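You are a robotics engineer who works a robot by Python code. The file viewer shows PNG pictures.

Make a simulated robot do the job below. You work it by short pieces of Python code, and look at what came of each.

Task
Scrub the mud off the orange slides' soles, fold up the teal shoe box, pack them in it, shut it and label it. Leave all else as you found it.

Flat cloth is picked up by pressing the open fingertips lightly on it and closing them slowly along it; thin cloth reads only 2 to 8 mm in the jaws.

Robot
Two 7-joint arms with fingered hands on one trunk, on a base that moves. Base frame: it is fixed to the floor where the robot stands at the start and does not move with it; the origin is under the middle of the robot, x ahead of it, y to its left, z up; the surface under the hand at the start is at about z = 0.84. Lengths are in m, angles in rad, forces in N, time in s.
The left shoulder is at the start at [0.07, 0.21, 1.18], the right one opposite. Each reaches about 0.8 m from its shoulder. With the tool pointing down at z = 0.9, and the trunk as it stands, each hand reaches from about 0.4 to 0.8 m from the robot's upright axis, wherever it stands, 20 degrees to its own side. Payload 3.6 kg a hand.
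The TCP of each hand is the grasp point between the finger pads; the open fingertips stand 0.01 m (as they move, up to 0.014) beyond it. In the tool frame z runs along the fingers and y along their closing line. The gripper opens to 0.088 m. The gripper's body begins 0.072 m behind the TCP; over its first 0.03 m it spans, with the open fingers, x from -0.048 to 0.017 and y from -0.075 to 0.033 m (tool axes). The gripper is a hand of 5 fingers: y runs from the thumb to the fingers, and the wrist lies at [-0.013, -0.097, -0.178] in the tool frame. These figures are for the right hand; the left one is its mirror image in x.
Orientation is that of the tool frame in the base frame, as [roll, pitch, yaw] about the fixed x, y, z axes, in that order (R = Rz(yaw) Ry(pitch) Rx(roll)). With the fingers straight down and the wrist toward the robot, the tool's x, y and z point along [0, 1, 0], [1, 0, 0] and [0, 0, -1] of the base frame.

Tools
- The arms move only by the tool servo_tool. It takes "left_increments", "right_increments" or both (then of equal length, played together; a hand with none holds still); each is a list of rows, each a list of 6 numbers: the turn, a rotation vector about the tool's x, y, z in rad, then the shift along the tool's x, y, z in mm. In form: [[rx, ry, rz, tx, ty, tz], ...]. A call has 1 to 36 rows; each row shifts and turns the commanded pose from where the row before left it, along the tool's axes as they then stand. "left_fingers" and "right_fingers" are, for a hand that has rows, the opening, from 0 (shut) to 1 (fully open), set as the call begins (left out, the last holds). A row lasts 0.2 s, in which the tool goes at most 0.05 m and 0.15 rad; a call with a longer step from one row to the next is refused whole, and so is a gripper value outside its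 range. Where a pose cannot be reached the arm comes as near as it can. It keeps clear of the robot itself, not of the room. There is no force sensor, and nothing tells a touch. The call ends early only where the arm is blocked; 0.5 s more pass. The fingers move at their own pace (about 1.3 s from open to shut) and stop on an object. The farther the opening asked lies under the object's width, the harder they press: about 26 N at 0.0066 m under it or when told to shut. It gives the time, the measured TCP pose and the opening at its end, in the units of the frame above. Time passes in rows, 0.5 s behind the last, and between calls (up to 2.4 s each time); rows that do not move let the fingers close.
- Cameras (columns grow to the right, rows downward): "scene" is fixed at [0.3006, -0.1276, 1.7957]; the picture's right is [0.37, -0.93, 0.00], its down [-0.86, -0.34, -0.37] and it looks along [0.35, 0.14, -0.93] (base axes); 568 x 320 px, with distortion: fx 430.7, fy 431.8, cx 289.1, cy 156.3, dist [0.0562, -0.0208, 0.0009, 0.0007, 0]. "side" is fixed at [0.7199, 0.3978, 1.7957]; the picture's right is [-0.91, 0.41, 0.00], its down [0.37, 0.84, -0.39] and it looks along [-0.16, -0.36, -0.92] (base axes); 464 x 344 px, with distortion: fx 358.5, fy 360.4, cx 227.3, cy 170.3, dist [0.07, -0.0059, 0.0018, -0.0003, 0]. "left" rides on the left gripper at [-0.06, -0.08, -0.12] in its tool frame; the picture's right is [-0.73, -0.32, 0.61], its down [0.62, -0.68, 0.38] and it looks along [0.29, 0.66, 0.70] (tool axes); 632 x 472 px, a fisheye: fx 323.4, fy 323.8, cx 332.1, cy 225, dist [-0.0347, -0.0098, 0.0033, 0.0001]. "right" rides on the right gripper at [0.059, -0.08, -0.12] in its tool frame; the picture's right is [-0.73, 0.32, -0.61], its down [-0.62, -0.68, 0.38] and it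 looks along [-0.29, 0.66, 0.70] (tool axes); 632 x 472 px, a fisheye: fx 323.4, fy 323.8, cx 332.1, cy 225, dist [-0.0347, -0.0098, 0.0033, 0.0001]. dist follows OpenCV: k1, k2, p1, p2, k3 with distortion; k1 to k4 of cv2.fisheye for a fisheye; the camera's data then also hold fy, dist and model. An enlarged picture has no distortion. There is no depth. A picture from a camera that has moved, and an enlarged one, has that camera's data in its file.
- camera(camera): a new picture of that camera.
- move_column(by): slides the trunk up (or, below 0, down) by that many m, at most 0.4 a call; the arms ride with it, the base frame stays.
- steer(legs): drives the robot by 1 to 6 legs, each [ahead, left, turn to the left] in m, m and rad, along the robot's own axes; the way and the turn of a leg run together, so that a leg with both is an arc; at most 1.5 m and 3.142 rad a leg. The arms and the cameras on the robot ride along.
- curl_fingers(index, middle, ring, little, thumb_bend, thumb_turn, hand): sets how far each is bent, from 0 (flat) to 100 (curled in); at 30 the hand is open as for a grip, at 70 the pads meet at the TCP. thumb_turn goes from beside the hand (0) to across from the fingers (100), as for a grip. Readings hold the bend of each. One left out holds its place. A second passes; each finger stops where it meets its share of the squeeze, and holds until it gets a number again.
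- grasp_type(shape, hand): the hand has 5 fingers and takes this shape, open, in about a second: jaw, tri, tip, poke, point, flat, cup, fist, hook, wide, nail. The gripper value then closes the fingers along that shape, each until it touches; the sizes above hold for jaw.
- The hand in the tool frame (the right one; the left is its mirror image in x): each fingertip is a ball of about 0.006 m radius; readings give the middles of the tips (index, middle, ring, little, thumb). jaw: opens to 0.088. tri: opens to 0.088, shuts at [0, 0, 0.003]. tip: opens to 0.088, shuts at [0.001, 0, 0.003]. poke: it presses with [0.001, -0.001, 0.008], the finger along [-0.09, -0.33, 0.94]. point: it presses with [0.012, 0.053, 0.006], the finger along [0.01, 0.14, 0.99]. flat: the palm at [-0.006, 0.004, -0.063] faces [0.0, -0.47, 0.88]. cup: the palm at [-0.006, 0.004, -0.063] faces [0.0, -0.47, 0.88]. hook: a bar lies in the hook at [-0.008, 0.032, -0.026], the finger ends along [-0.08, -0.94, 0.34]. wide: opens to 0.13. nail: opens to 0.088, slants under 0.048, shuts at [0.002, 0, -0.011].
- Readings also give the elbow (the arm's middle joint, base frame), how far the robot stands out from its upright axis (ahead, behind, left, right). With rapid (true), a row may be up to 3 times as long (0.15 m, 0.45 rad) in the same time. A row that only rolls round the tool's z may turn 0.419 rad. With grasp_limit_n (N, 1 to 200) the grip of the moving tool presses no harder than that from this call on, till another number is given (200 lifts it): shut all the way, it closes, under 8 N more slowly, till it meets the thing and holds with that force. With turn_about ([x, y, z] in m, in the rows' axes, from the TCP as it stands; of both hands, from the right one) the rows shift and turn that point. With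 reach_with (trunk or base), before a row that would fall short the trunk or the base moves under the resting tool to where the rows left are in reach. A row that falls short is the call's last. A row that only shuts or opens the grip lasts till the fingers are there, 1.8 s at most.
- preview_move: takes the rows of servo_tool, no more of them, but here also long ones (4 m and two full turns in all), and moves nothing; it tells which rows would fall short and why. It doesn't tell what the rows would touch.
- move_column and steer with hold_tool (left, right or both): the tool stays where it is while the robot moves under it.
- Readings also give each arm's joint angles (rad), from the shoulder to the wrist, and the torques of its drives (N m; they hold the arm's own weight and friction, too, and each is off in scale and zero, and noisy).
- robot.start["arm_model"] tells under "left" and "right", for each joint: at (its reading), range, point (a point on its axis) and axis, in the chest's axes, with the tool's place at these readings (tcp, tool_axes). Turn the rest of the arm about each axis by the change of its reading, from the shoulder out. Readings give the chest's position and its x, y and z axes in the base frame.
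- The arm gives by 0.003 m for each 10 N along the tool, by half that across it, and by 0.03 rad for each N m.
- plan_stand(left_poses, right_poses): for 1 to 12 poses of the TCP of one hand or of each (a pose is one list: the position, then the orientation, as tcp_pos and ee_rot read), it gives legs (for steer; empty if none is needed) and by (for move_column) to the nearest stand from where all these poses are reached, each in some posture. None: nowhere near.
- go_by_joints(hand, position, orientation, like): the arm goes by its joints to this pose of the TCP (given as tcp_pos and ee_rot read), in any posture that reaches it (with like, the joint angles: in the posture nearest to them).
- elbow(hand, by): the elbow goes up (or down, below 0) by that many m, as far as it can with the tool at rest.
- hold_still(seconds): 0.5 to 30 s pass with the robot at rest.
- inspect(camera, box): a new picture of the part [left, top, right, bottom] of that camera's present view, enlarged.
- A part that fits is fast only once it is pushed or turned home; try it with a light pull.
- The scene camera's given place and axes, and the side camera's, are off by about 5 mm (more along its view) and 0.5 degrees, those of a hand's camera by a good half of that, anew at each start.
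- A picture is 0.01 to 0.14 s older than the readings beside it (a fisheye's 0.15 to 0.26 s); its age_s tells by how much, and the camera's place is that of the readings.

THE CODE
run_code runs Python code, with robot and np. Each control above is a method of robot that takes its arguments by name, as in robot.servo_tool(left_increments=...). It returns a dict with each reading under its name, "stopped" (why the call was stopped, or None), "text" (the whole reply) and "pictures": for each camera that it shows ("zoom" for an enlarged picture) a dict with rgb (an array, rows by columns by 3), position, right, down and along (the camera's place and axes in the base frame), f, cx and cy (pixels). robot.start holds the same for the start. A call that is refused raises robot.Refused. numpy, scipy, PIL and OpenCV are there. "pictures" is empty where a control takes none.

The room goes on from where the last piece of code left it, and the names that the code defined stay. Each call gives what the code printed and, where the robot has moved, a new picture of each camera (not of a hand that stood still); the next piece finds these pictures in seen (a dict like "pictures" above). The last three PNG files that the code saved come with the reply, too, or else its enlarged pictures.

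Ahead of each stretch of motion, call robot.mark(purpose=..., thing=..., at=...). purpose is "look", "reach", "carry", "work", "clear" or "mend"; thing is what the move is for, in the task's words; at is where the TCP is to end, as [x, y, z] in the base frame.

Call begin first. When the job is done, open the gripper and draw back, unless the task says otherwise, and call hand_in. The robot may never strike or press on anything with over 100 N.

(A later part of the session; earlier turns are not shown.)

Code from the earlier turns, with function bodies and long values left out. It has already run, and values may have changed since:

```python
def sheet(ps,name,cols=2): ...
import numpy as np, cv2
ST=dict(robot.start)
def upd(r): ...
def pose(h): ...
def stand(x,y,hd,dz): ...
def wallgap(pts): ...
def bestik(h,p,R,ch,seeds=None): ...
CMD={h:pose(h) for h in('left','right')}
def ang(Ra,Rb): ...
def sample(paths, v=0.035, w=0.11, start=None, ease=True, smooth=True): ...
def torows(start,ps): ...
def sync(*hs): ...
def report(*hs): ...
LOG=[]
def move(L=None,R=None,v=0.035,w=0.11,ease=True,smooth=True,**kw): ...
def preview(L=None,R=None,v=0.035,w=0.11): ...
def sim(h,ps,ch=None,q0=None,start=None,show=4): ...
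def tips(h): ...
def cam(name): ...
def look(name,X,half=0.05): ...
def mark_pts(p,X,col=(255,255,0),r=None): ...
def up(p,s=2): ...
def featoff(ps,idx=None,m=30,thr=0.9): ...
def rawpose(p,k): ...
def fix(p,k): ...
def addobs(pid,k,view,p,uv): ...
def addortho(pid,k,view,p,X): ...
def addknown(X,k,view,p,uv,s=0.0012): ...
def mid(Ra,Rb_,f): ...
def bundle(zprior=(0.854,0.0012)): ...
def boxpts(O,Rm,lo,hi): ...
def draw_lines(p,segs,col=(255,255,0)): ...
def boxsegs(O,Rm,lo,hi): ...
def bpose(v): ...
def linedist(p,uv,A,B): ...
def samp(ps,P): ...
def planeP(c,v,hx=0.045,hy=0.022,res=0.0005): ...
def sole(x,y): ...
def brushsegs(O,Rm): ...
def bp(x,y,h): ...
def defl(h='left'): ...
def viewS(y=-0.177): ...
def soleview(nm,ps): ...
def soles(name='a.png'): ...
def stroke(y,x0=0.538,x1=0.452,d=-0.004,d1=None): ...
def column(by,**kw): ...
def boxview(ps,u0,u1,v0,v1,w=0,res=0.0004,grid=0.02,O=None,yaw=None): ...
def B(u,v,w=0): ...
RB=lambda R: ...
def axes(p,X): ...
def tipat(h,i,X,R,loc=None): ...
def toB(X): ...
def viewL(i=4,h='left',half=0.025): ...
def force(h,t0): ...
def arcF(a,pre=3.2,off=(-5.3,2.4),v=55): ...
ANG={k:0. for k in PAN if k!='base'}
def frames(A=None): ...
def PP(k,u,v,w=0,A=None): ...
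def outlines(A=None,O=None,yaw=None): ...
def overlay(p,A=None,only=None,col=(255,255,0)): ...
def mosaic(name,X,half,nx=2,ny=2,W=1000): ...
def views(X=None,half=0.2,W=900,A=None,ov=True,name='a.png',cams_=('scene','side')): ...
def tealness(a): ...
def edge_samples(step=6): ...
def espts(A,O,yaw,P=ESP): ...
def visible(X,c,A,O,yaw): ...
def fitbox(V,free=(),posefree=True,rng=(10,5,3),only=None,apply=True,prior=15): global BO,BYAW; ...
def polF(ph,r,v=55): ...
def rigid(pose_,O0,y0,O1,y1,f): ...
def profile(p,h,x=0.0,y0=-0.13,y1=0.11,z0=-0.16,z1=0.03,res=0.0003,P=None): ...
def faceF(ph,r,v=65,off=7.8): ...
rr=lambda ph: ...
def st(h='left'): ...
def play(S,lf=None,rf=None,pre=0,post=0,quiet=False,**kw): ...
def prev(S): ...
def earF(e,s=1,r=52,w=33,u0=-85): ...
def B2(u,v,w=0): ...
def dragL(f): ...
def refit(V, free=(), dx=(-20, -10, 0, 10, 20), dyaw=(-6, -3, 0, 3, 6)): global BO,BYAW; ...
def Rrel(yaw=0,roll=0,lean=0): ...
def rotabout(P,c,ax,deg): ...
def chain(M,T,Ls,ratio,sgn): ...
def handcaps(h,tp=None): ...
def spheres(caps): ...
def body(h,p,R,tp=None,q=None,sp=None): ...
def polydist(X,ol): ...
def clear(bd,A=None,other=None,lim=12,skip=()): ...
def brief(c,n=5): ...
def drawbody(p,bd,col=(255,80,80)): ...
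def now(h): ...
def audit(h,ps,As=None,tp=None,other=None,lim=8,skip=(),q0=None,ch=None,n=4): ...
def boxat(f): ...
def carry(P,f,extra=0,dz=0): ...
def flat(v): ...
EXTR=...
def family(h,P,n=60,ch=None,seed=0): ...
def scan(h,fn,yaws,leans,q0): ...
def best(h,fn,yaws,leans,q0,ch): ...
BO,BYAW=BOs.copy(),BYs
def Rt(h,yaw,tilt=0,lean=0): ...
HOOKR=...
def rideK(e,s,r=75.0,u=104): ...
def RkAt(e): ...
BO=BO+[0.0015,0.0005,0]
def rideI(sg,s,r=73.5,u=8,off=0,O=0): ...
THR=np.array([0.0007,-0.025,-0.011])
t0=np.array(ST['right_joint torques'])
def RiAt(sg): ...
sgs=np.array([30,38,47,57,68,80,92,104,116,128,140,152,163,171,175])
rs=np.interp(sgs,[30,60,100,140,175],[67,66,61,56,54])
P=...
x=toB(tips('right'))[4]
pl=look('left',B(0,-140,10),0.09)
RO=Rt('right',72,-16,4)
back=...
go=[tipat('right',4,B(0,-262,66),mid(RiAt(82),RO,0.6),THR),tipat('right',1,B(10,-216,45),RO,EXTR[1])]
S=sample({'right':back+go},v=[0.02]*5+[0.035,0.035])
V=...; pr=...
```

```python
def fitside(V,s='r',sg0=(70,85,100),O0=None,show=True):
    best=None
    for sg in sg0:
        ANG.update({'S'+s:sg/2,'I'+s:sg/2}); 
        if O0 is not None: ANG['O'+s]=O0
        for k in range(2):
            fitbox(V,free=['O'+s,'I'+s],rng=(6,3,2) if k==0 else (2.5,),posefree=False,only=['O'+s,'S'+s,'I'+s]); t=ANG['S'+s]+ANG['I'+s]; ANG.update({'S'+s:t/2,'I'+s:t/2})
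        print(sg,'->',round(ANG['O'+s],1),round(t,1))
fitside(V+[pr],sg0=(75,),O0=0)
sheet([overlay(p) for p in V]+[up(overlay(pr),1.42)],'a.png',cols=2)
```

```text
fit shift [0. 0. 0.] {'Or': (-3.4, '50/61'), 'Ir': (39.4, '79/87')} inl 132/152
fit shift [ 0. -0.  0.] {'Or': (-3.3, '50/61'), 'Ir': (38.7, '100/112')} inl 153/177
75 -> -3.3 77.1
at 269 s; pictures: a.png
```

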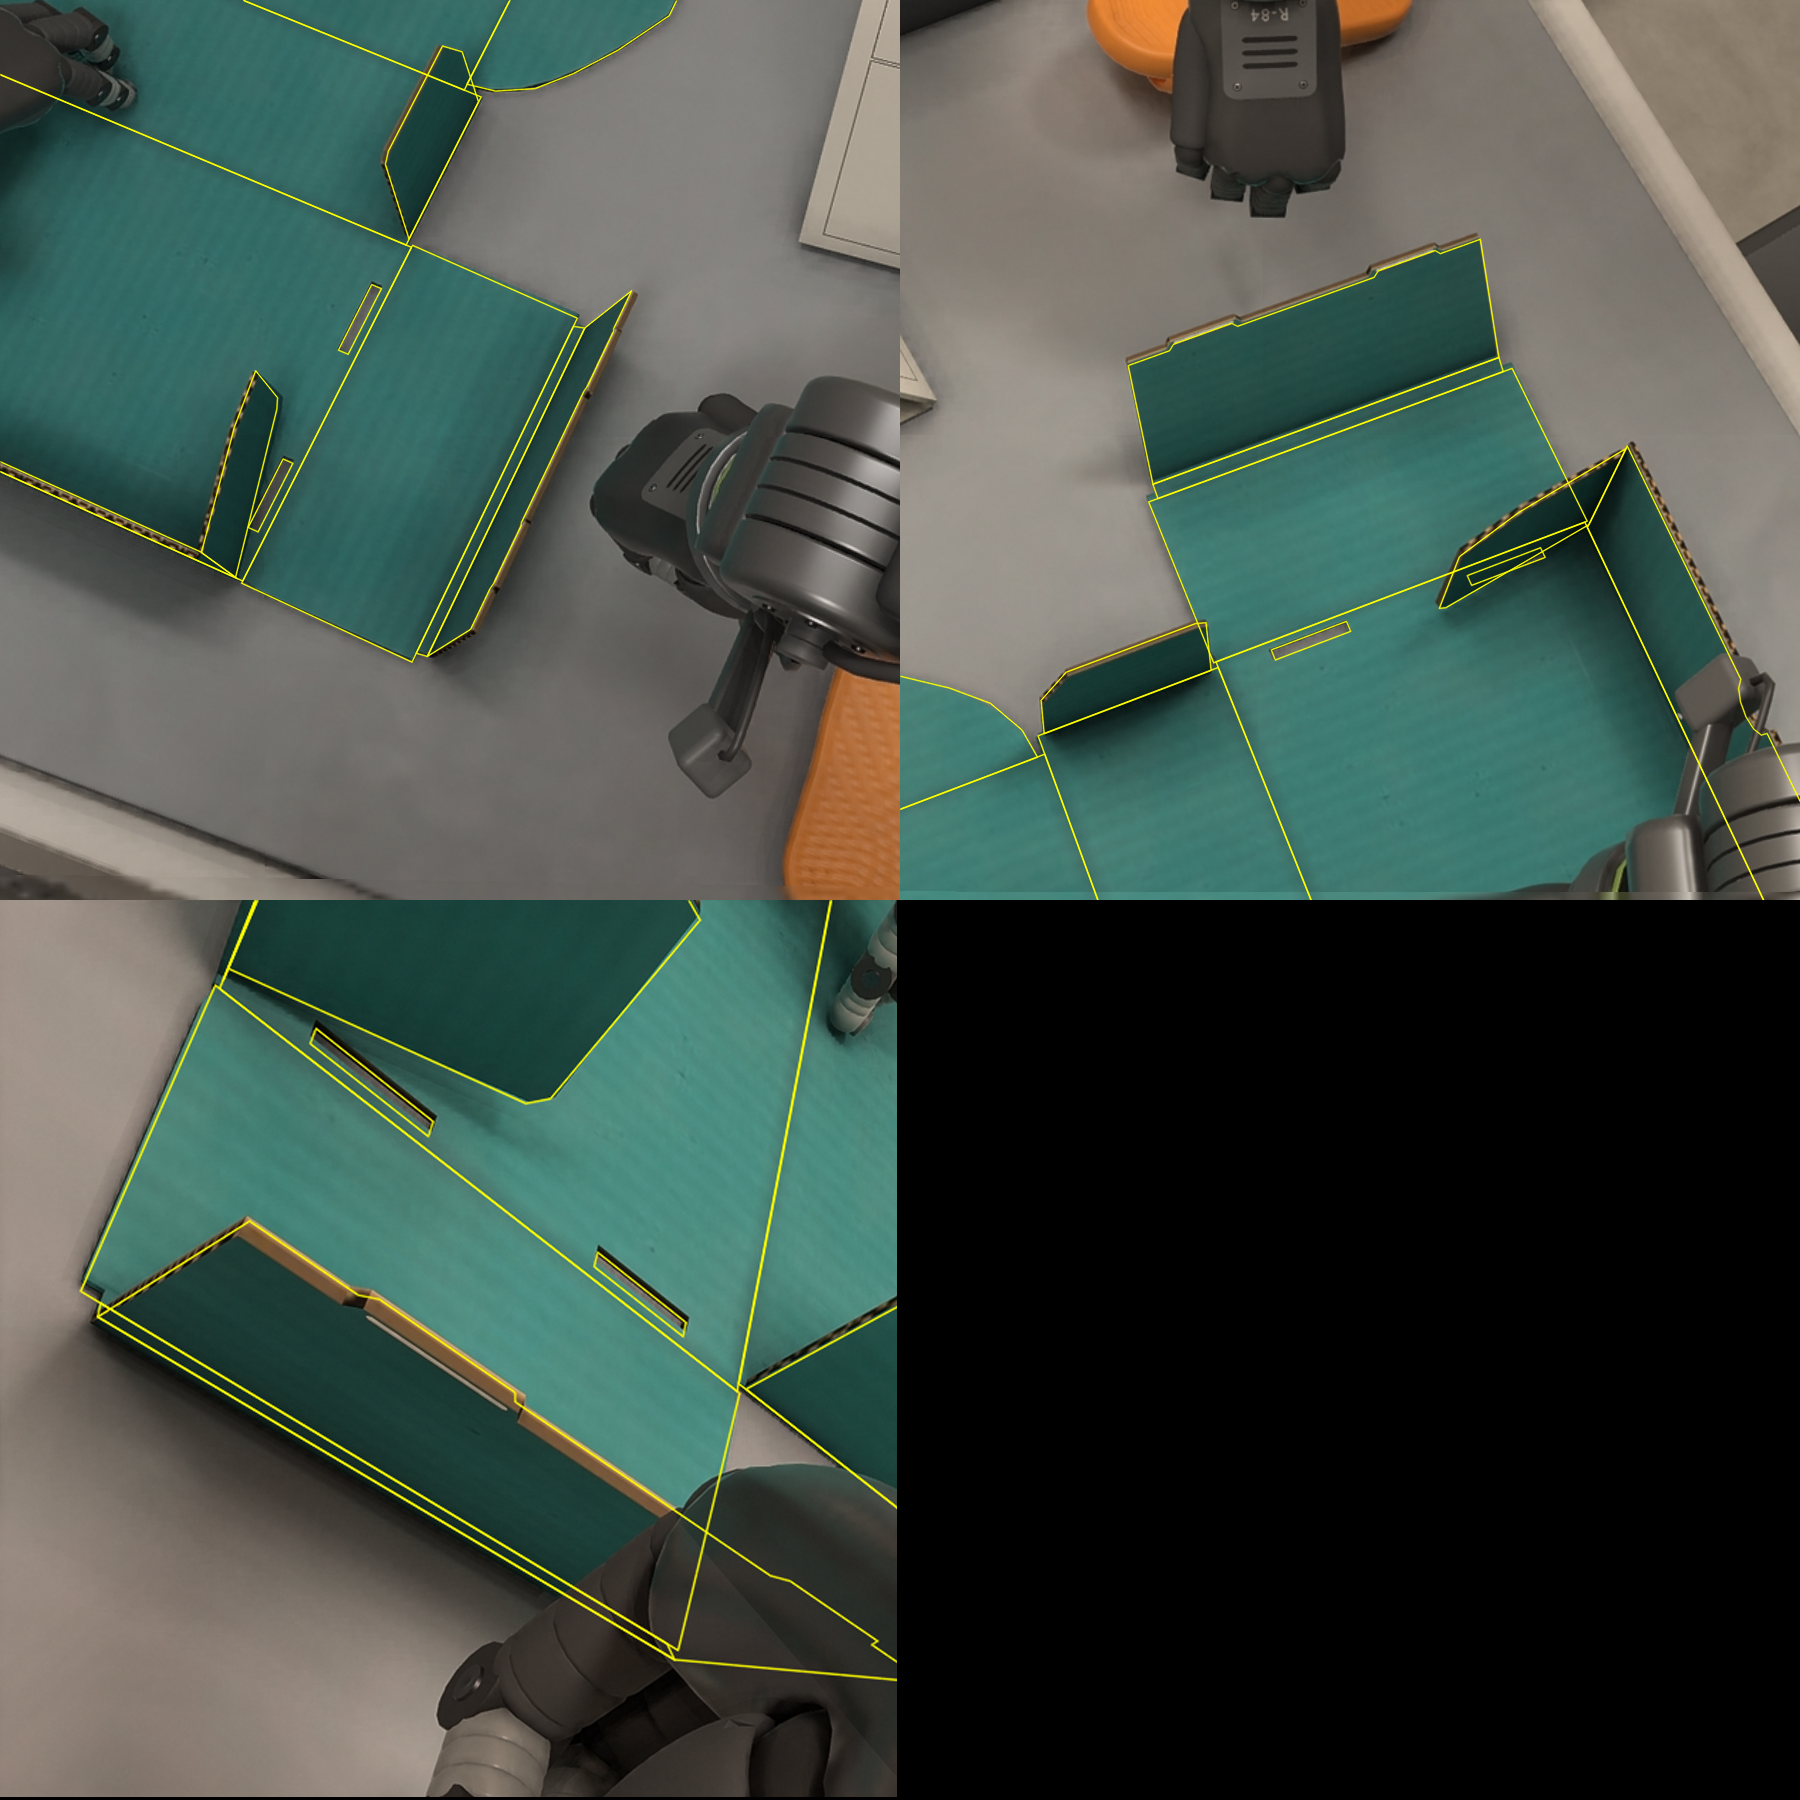

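```python
ANG.update(Or=0,Sr=15,Ir=58.5)
X=B(-77,-192,2)
ps=[look('right',X,0.016),look('scene',X,0.03),look('side',X,0.035),look('left',B(20,-190,20),0.07)]
sheet([up(ps[0],1.4),up(overlay(ps[0]),1.4),up(ps[1],1.56),up(overlay(ps[1]),1.56),up(ps[2],1.9),up(overlay(ps[3]),1.4)],'a.png',cols=2)
```

```text
at 272 s; pictures: none, as the robot has not moved
```

View /workdir/runs/start0/a.png

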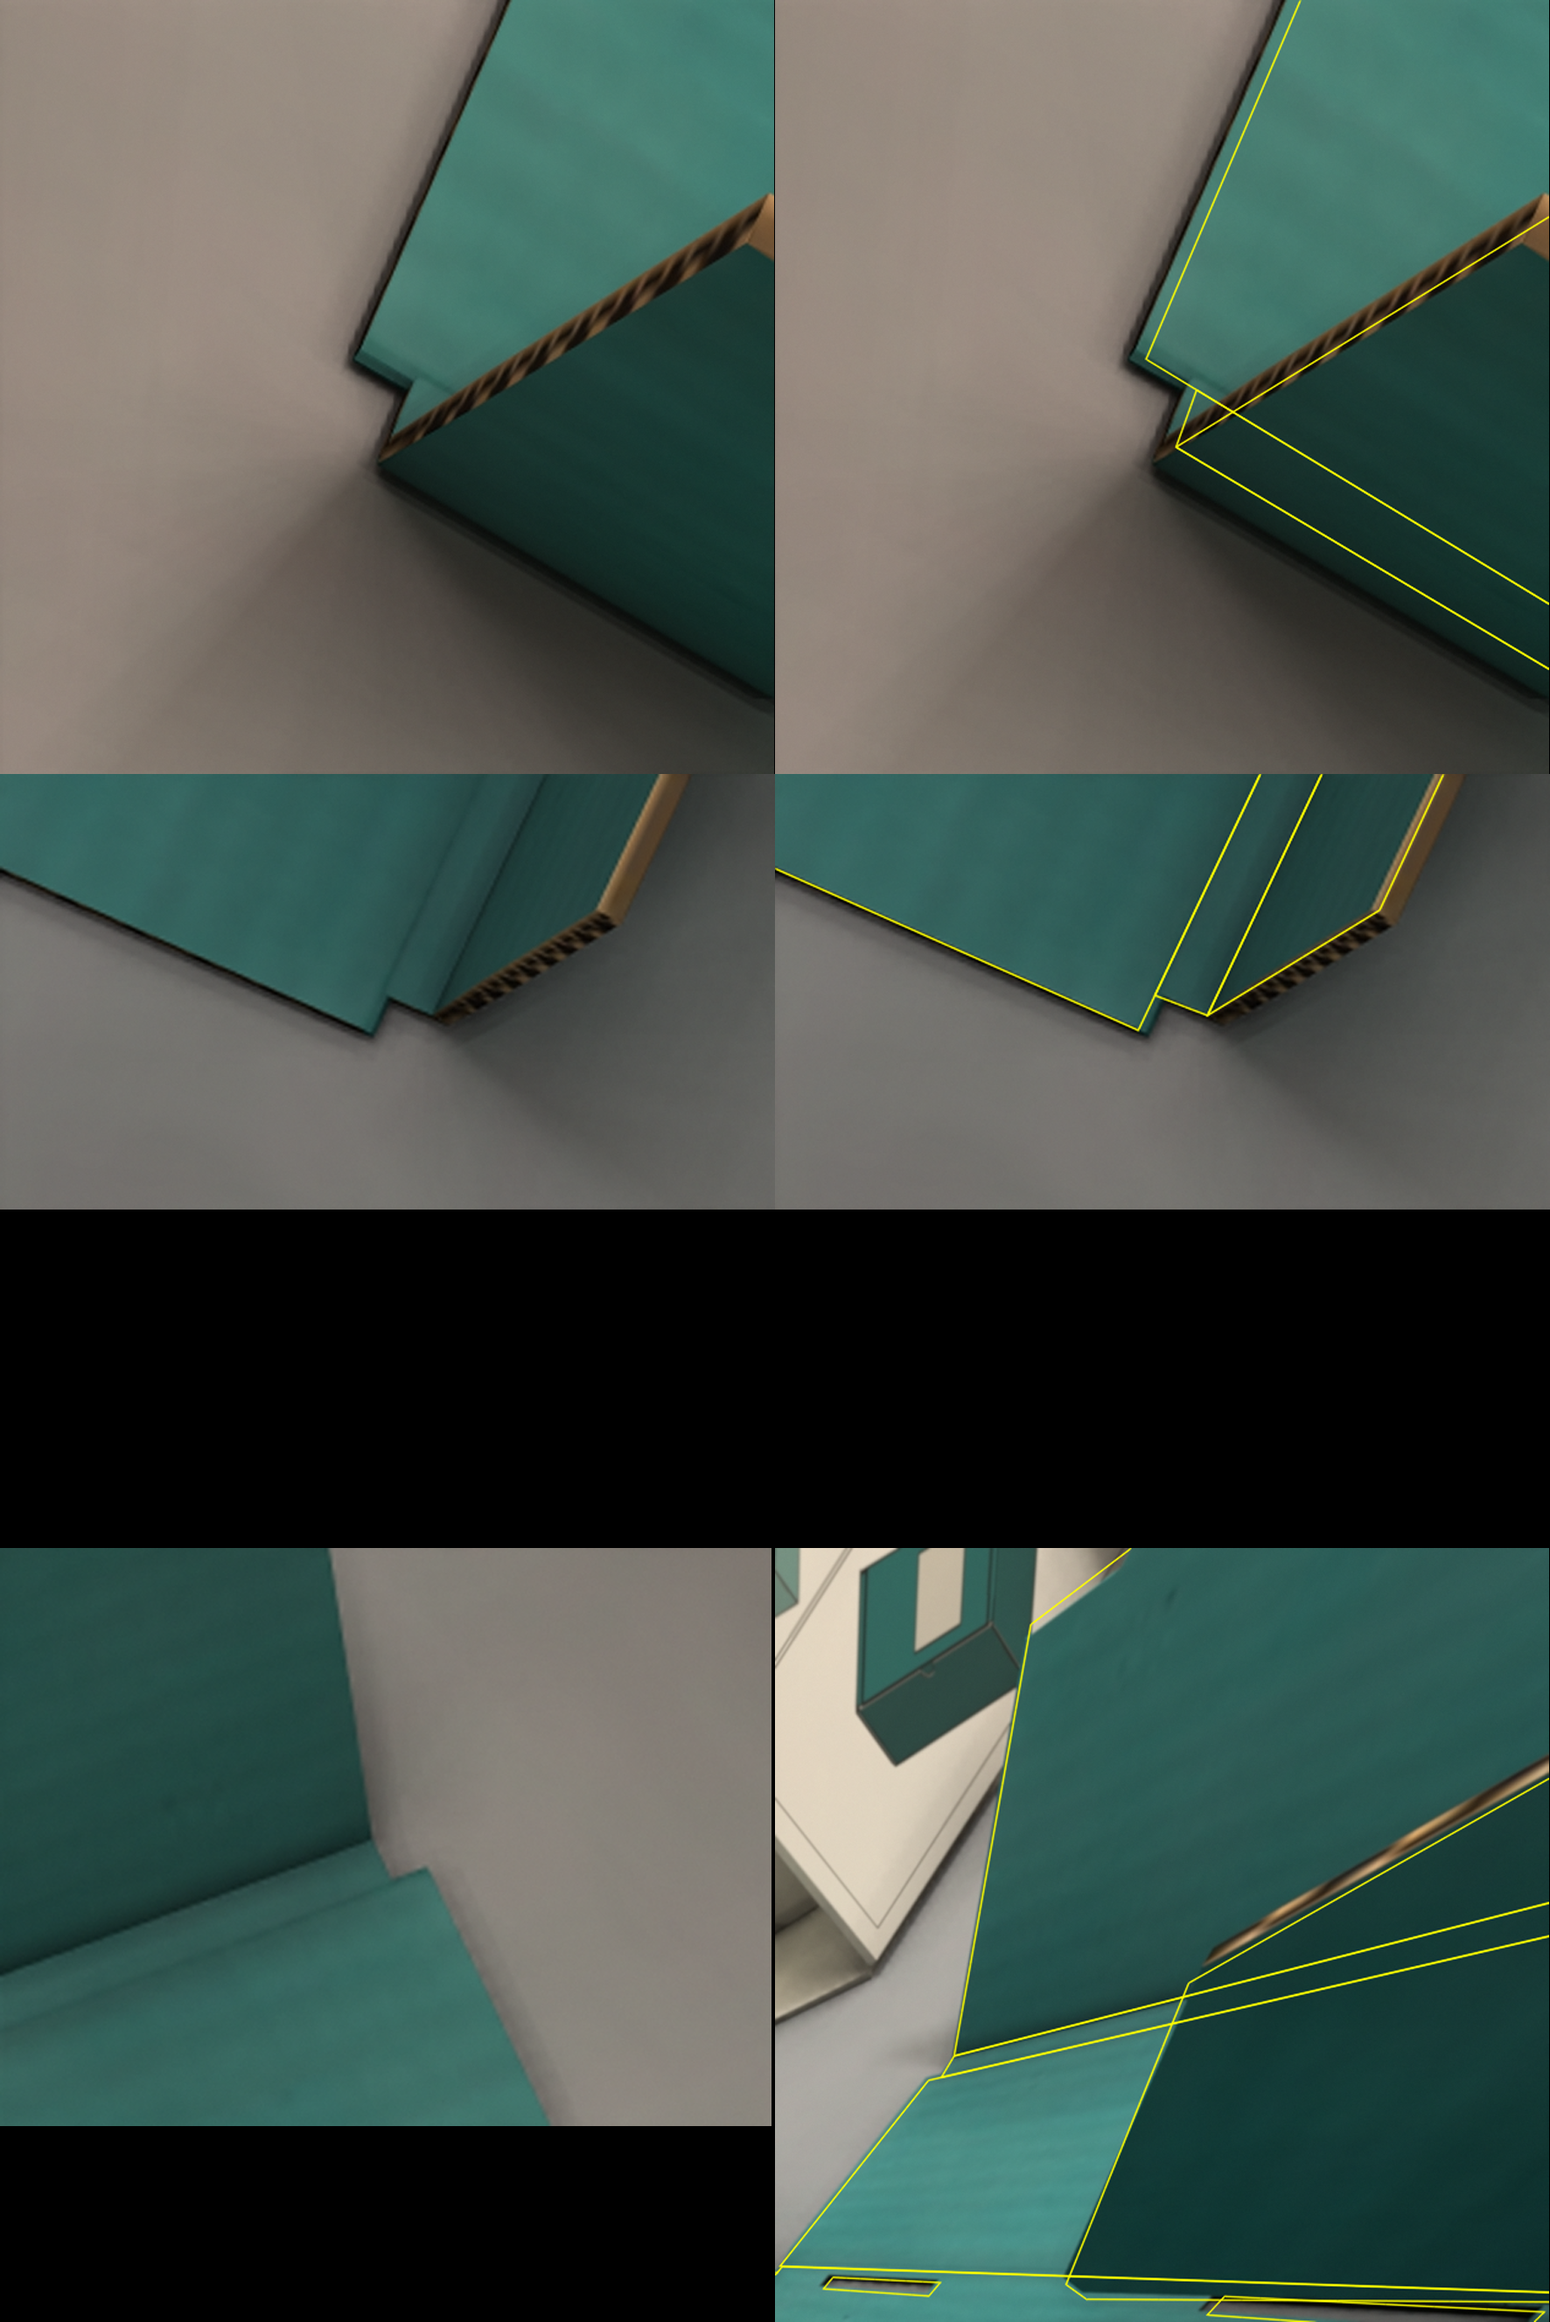

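```python
ANG.update(Or=0,Sr=12,Ir=61.5)
robot.mark(purpose='reach',thing='right outer wall of the teal shoe box',at=[float(a) for a in B(-15,-275,12)])
upd(robot.curl_fingers(index=5,middle=8,thumb_bend=50,hand='right')); upd(robot.hold_still(seconds=0.5))
print(ST['right_bend'],ST['right_fingertips']); EXTR=np.array(ST['right_fingertips'])
print(np.round(toB(tips('right')),1))
def rideO(o,s,r,u=8): a=np.radians(o); return B(u,s*(113+r*np.cos(a)),-1.3+r*np.sin(a))
for tl in(-16,-19):
    RO=Rt('right',72,tl,4)
    print((RB(np.eye(3)).T@RO@(EXTR-EXTR[0]).T).T.round(4)*1000)
    audit('right',[tipat('right',0,rideO(o,-1,r,0),RO,EXTR[0]) for o,r in((3.5,89),(45,87),(88,83))],[dict(Or=o,Ir=75) for o in(0,45,90)],tp=EXTR,other=now('left'))
```

```text
[44.0, 43.0, 95.0, 96.0, 52.0, 100.0] [[0.0061, 0.0384, -0.0029], [-0.009, 0.0388, -0.0059], [-0.0211, -0.006, -0.0462], [-0.0312, -0.0075, -0.0528], [-0.0067, -0.0277, 0.0021]]
[[ -13.6 -252.2   45.5]
 [   1.  -255.4   49.3]
 [  -0.  -288.5  101.1]
 [   9.3 -290.9  108.5]
 [ -21.2 -317.8   59.8]]
[[  0.    0.    0. ]
 [ 14.6  -3.2   3.8]
 [ 13.6 -36.2  55.6]
 [ 22.9 -38.7  63. ]
 [ -7.5 -65.6  14.3]]
0 [  -6. -239.   12.] e0.000 m0.22 [-1.8  0.7 -2.8] palm/Ir:-13.7 index1/Ir:-8.2 middle1/Ir:-7.8 index3/Ir:-7
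1 [  -6. -212.   68.] e0.000 m0.19 [-1.7  0.8 -2.8] index2/Ir:-6.7 index3/Ir:-6.2 middle2/Ir:-5 middle3/Ir:-4.5
2 [  -6. -153.   89.] e0.000 m0.19 [-1.6  0.9 -2.8] index3/Sr:-5.8 index3/Ir:-5.5 middle3/Ir:-1.7 middle3/Sr:-1.6
[[  0.    0.    0. ]
 [ 14.7  -3.    3.7]
 [ 14.5 -33.4  57.1]
 [ 23.9 -35.5  64.5]
 [ -7.2 -64.8  17.6]]
0 [  -6. -239.   14.] e0.000 m0.18 [-1.8  0.7 -2.8] palm/Ir:-12 index3/Ir:-7.2 middle1/Ir:-6.6 middle3/Ir:-6.5
1 [  -6. -211.   70.] e0.000 m0.15 [-1.7  0.8 -2.8] index2/Ir:-7.5 index3/Ir:-7 middle2/Ir:-5.9 middle3/Ir:-5.4
2 [  -6. -153.   91.] e0.000 m0.16 [-1.6  0.9 -2.8] index3/Sr:-6 index3/Ir:-5.6 middle3/Ir:-2.2 middle3/Sr:-1.9
at 274 s; pictures: scene, right, side
```

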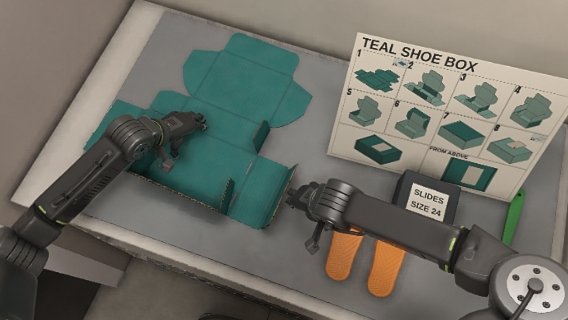

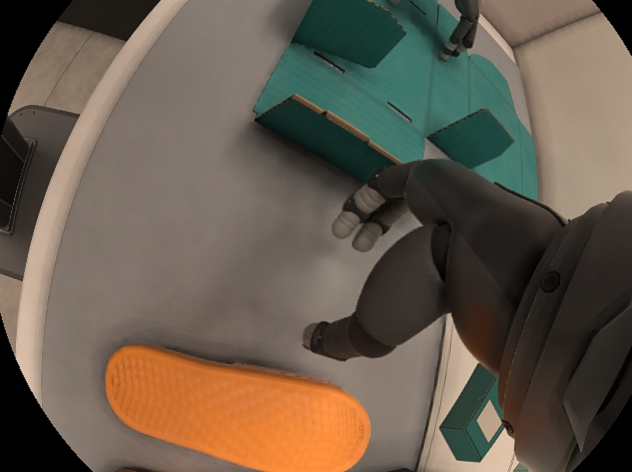

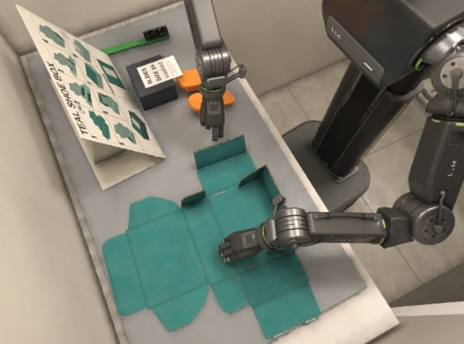

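```python
EXTR=np.array([[0.0085,0.077,-0.016],[-0.008,0.076,-0.014],[-0.021,-0.006,-0.046],[-0.031,-0.007,-0.052],[-0.0067,-0.029,0.002]])
RO=Rt('right',70,-16,5)
P=[tipat('right',0,B(2,-216,14),RO,EXTR[0])]
move(R=P,v=0.012,post=1)
EXTR=np.array(ST['right_fingertips']); print(ST['right_bend'],EXTR); print(np.round(toB(tips('right')),1))
print(brief(clear(now('right'),lim=20),8))
pr=look('right',tips('right')[0],0.05); sheet([up(drawbody(overlay(pr),now('right')),1.4)],'a.png')
```

```text
right tcp [ 0.5359 -0.0943  0.8777] off mm [0.6 0.1 2.8] rot [0.003 0.001 0.003] open 0.0923 q [ 1.63  0.72 -2.11  1.96 -1.96  0.76 -2.8 ] elbow [0.4537, -0.3826, 1.2154] gap 0.17
[4.0, 9.0, 95.0, 96.0, 60.0, 100.0] [[ 0.0096  0.0766 -0.0149]
 [-0.0094  0.0784 -0.008 ]
 [-0.0211 -0.006  -0.0462]
 [-0.0312 -0.0075 -0.0528]
 [-0.0067 -0.0277  0.0021]]
[[   0.6 -215.6   15.5]
 [  19.1 -222.     9.9]
 [   3.1 -291.2   70.5]
 [  12.3 -293.8   78.1]
 [ -18.1 -320.    29. ]]
middle3/mat:5.9 index3/Ir:7 index2/Ir:10.4 index3/mat:11.5 middle3/Ir:14.6 index1/Ir:14.8 thumb2/slideA:15.2 thumb3/slideA:16.2
at 277 s; pictures: scene, right, side, a.png
```

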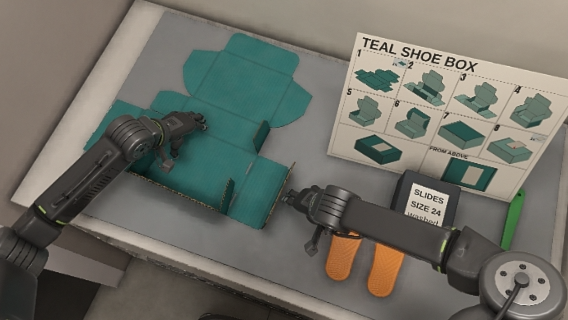

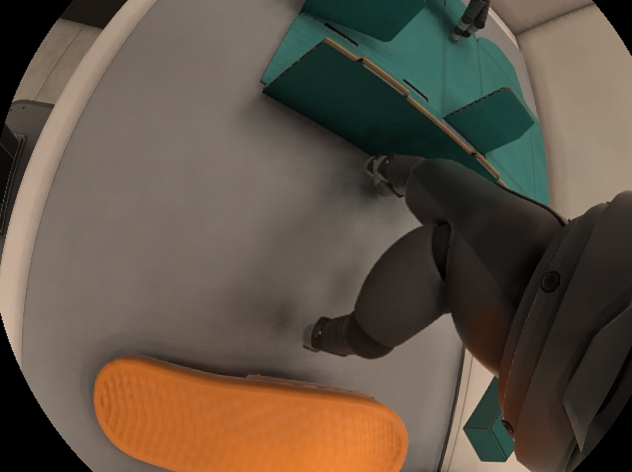

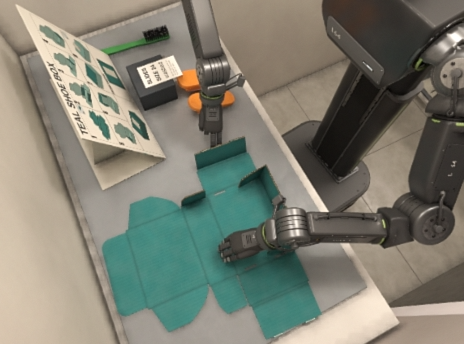

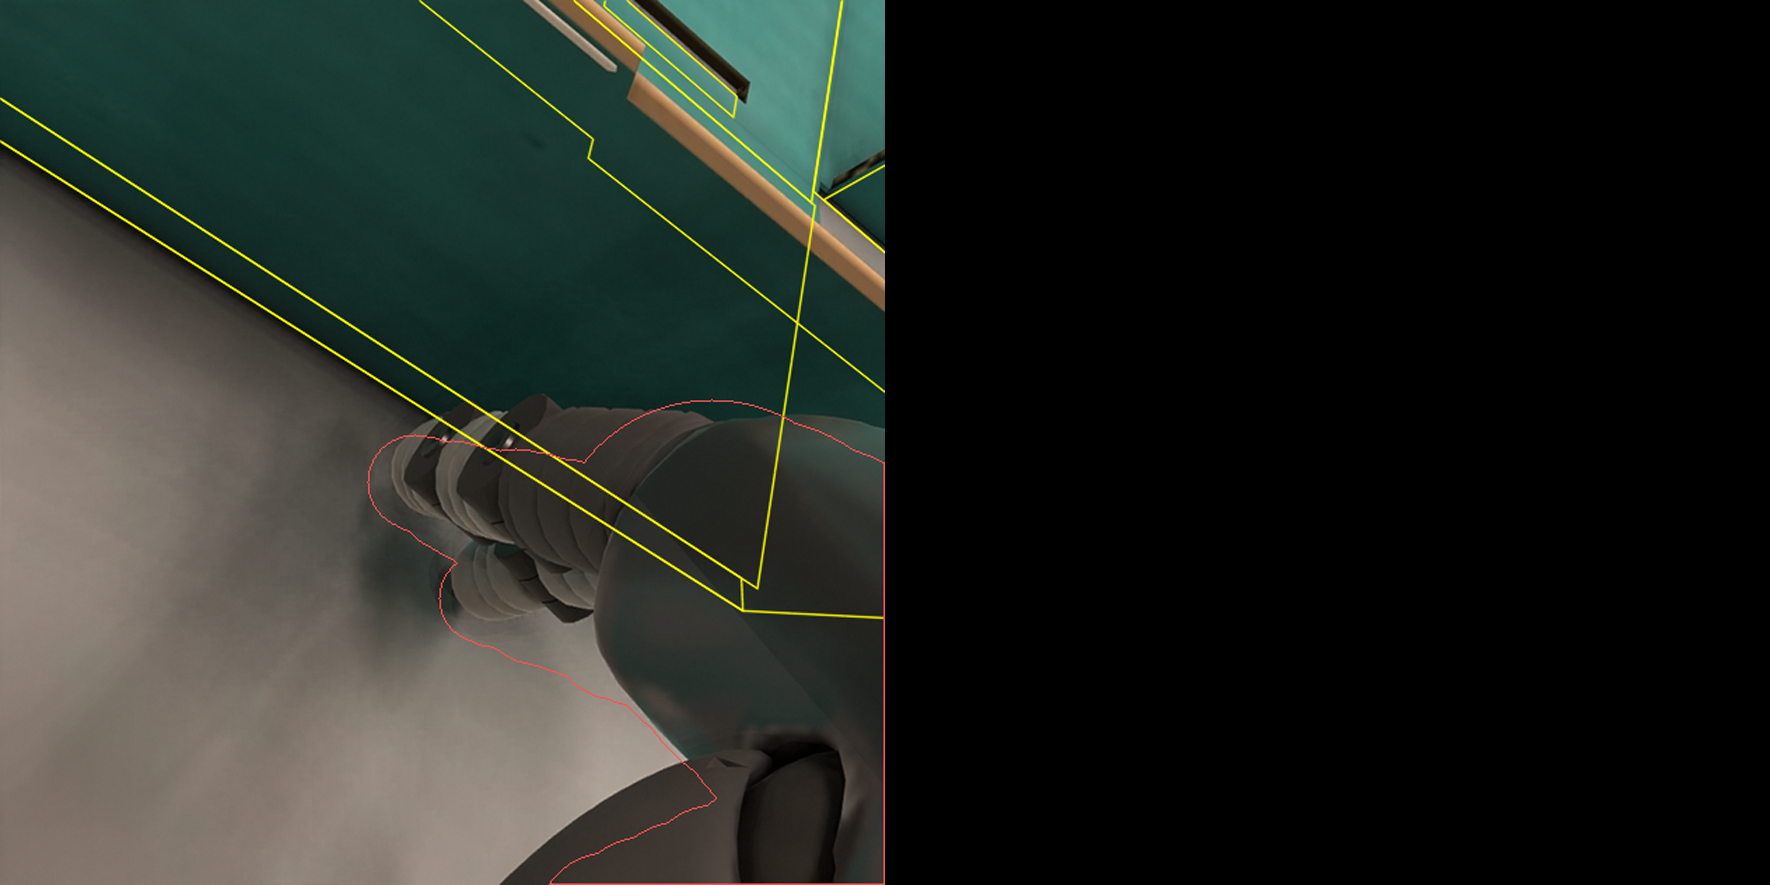

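```python
for yw,tl,ln in((80,-15,16),(84,-15,19),(82,-13,20),(78,-14,18)):
    RO=Rt('right',yw,tl,ln); print(yw,tl,ln,((RB(np.eye(3)).T@RO@(EXTR-EXTR[1]).T).T.round(4)*1000)[[0,4]])
    audit('right',[tipat('right',1,rideO(o,-1,r,12),RO,EXTR[1]) for o,r in((3.5,89),(45,87),(88,83))],[dict(Or=o,Ir=75) for o in(0,45,90)],tp=EXTR,other=now('left'),skip=['index3','middle3'])
```

```text
80 -15 16 [[ -20.1    2.1    1.8]
 [ -18.1 -103.6   17.4]]
0 [  -9. -277.   14.] e0.000 m0.28 [-2.2  0.7 -2.7] index2/Ir:3 middle2/Ir:4.3
1 [  -9. -250.   70.] e0.000 m0.26 [-2.   0.7 -2.7] 
2 [  -9. -191.   92.] e0.000 m0.27 [-1.9  0.7 -2.7] 
84 -15 19 [[ -20.3    0.5    0.8]
 [ -10.3 -104.7   17.4]]
0 [  -3. -279.   14.] e0.000 m0.23 [-2.3  0.6 -2.7] middle2/Ir:4.6 index2/Ir:5
1 [  -3. -251.   70.] e0.000 m0.24 [-2.1  0.6 -2.8] 
2 [  -3. -193.   91.] e0.000 m0.25 [-1.9  0.6 -2.8] 
82 -13 20 [[ -20.3    1.1    0.4]
 [ -13.8 -104.8   13.7]]
0 [  -6. -279.   11.] e0.000 m0.29 [-2.4  0.7 -2.7] index2/Ir:4.7 middle2/Ir:4.9
1 [  -6. -251.   67.] e0.000 m0.30 [-2.2  0.7 -2.7] 
2 [  -6. -193.   88.] e0.000 m0.33 [-2.   0.7 -2.7] 
78 -14 18 [[ -20.1    2.7    1.1]
 [ -21.4 -103.3   15.5]]
0 [ -11. -277.   12.] e0.000 m0.34 [-2.3  0.7 -2.7] index2/Ir:2.5 middle2/Ir:4.3
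1 [ -11. -250.   68.] e0.000 m0.33 [-2.1  0.8 -2.7] 
2 [ -11. -191.   90.] e0.000 m0.36 [-2.   0.8 -2.6] index2/Ir:7.8 index2/Sr:7.9
at 277 s; pictures: none, as the robot has not moved
```

```python
RO=Rt('right',82,-13,20); FT=(EXTR[0]+EXTR[1])/2
P0=[tipat('right',0,B(4,-212,8),RO,FT)]
S=sample({'right':P0},v=0.01,w=0.1)['right']
P=[tipat('right',0,B(4,v_,w_),RO,FT) for v_,w_ in((-208,3),(-204,2),(-200,2),(-198,2))]
if prev({'right':S+P}):
    robot.mark(purpose='work',thing='right outer wall of the teal shoe box',at=[float(a) for a in P[-1][0]])
    play({'right':S+P},post=1); 
    print(np.round(toB(tips('right')),1)[:2],ST['right_fingertips'][:2],ST['right_bend'],ST['right_joint torques'],LOG[-2]['right_joint torques'])
    ANG.update(Or=0,Sr=15,Ir=75)
    V=views(B(0,-170,20),0.16,W=900); fitbox(V,free=['Ir'],rng=(10,5,2)); sheet([overlay(p) for p in V],'a.png')
```

```text
9 rows; every row is in reach
right tcp [ 0.55   -0.0818  0.8642] off mm [ 1.5 -4.   0.9] rot [-0.002  0.001 -0.   ] open 0.0935 q [ 1.57  0.69 -2.13  2.01 -2.34  0.74 -2.82] elbow [0.4569, -0.3779, 1.1986] gap 0.14
[[  -5.2 -199.     3.6]
 [  14.  -199.1    1.5]] [[0.0095, 0.0782, -0.0165], [-0.0079, 0.0812, -0.0086]] [3.0, 7.0, 95.0, 96.0, 60.0, 100.0] [14.67, -3.22, 8.27, 2.08, -0.82, -2.79, 0.14] [12.87, -0.34, 5.77, 0.46, -0.12, -0.48, 0.02]
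fit shift [ 0.66  3.84 -0.7 ] {'Ir': (80.1, '52/63')} inl 231/289
at 284 s; pictures: scene, right, side, a.png
```

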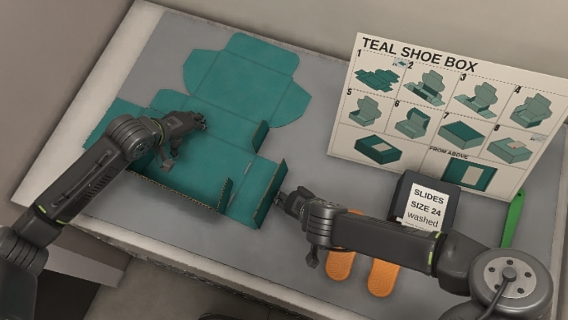

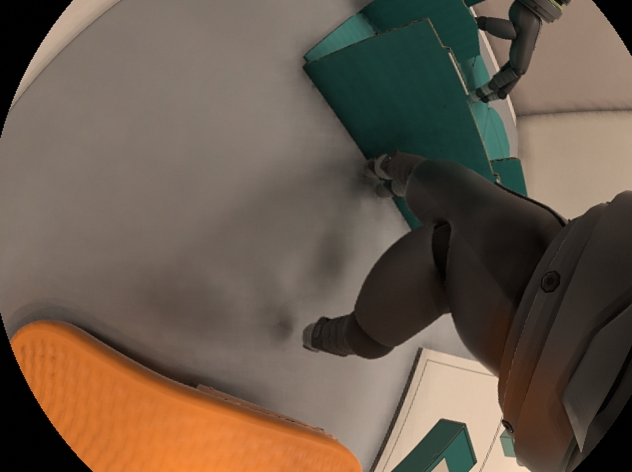

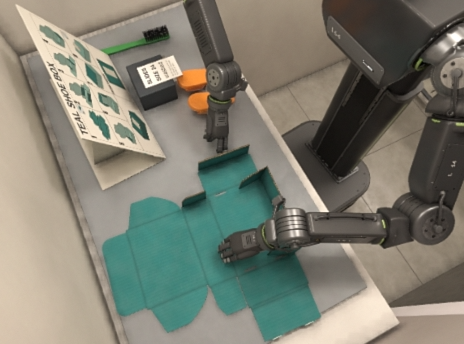

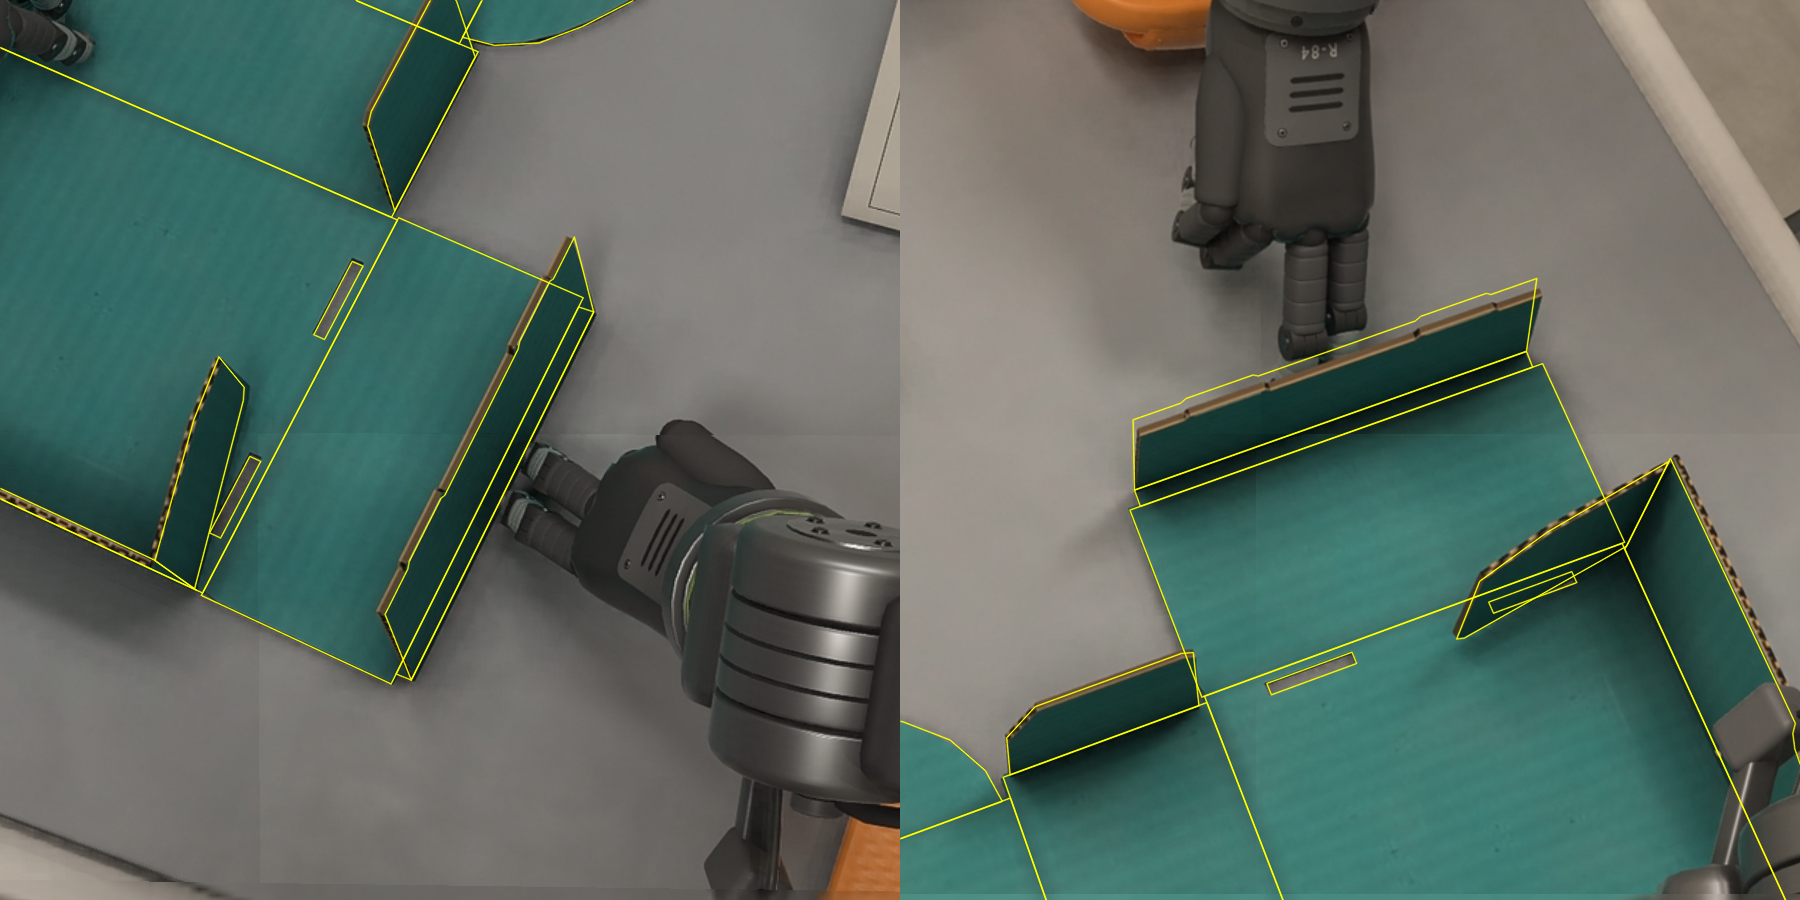

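```python
BO=BO-[0.0005,0.003,0]; BYAW+=0.55
RO=CMD['right'][1]
os_=np.array([3.5,8,15,23,32,41,50,59,68,76,82,85]); rs=np.interp(os_,[0,45,65,88],[86.6,83.5,81.5,78.5])
P=[tipat('right',0,rideO(o,-1,r,4),RO,FT) for o,r in zip(os_,rs)]
if prev({'right':P}):
    robot.mark(purpose='work',thing='right outer wall of the teal shoe box',at=[float(a) for a in P[-1][0]])
    play({'right':P}); 
    print(np.round(toB(tips('right')),1)[:2],ST['right_bend'],ST['right_joint torques'])
    ANG.update(Or=88,Sr=15,Ir=65)
    V=views(B(0,-100,40),0.16,W=900); pr=look('right',B(-60,-115,50),0.06); fitbox(V+[pr],free=['Or','Ir'],rng=(10,5,2),posefree=False); sheet([overlay(p) for p in V]+[up(overlay(pr),1.42)],'a.png',cols=2)
```

```text
12 rows; every row is in reach
right tcp [0.5558 0.0007 0.9431] off mm [ 4.5 -0.5  4.5] rot [ 0.017 -0.004 -0.009] open 0.0917 q [ 1.71  0.48 -2.01  1.96 -2.1   0.85 -2.79] elbow [0.4768, -0.316, 1.245] gap 0.22
[[  -1.4 -119.5   82.9]
 [  18.4 -112.7   84.5]] [4.0, 4.0, 95.0, 96.0, 60.0, 100.0] [10.47, -2.07, 3.89, 2.62, 0.75, -0.57, -0.22]
fit shift [-0.  0. -0.] {'Or': (94.5, '3/16'), 'Ir': (76.7, '46/86')} inl 93/190
at 293 s; pictures: scene, right, side, a.png
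```

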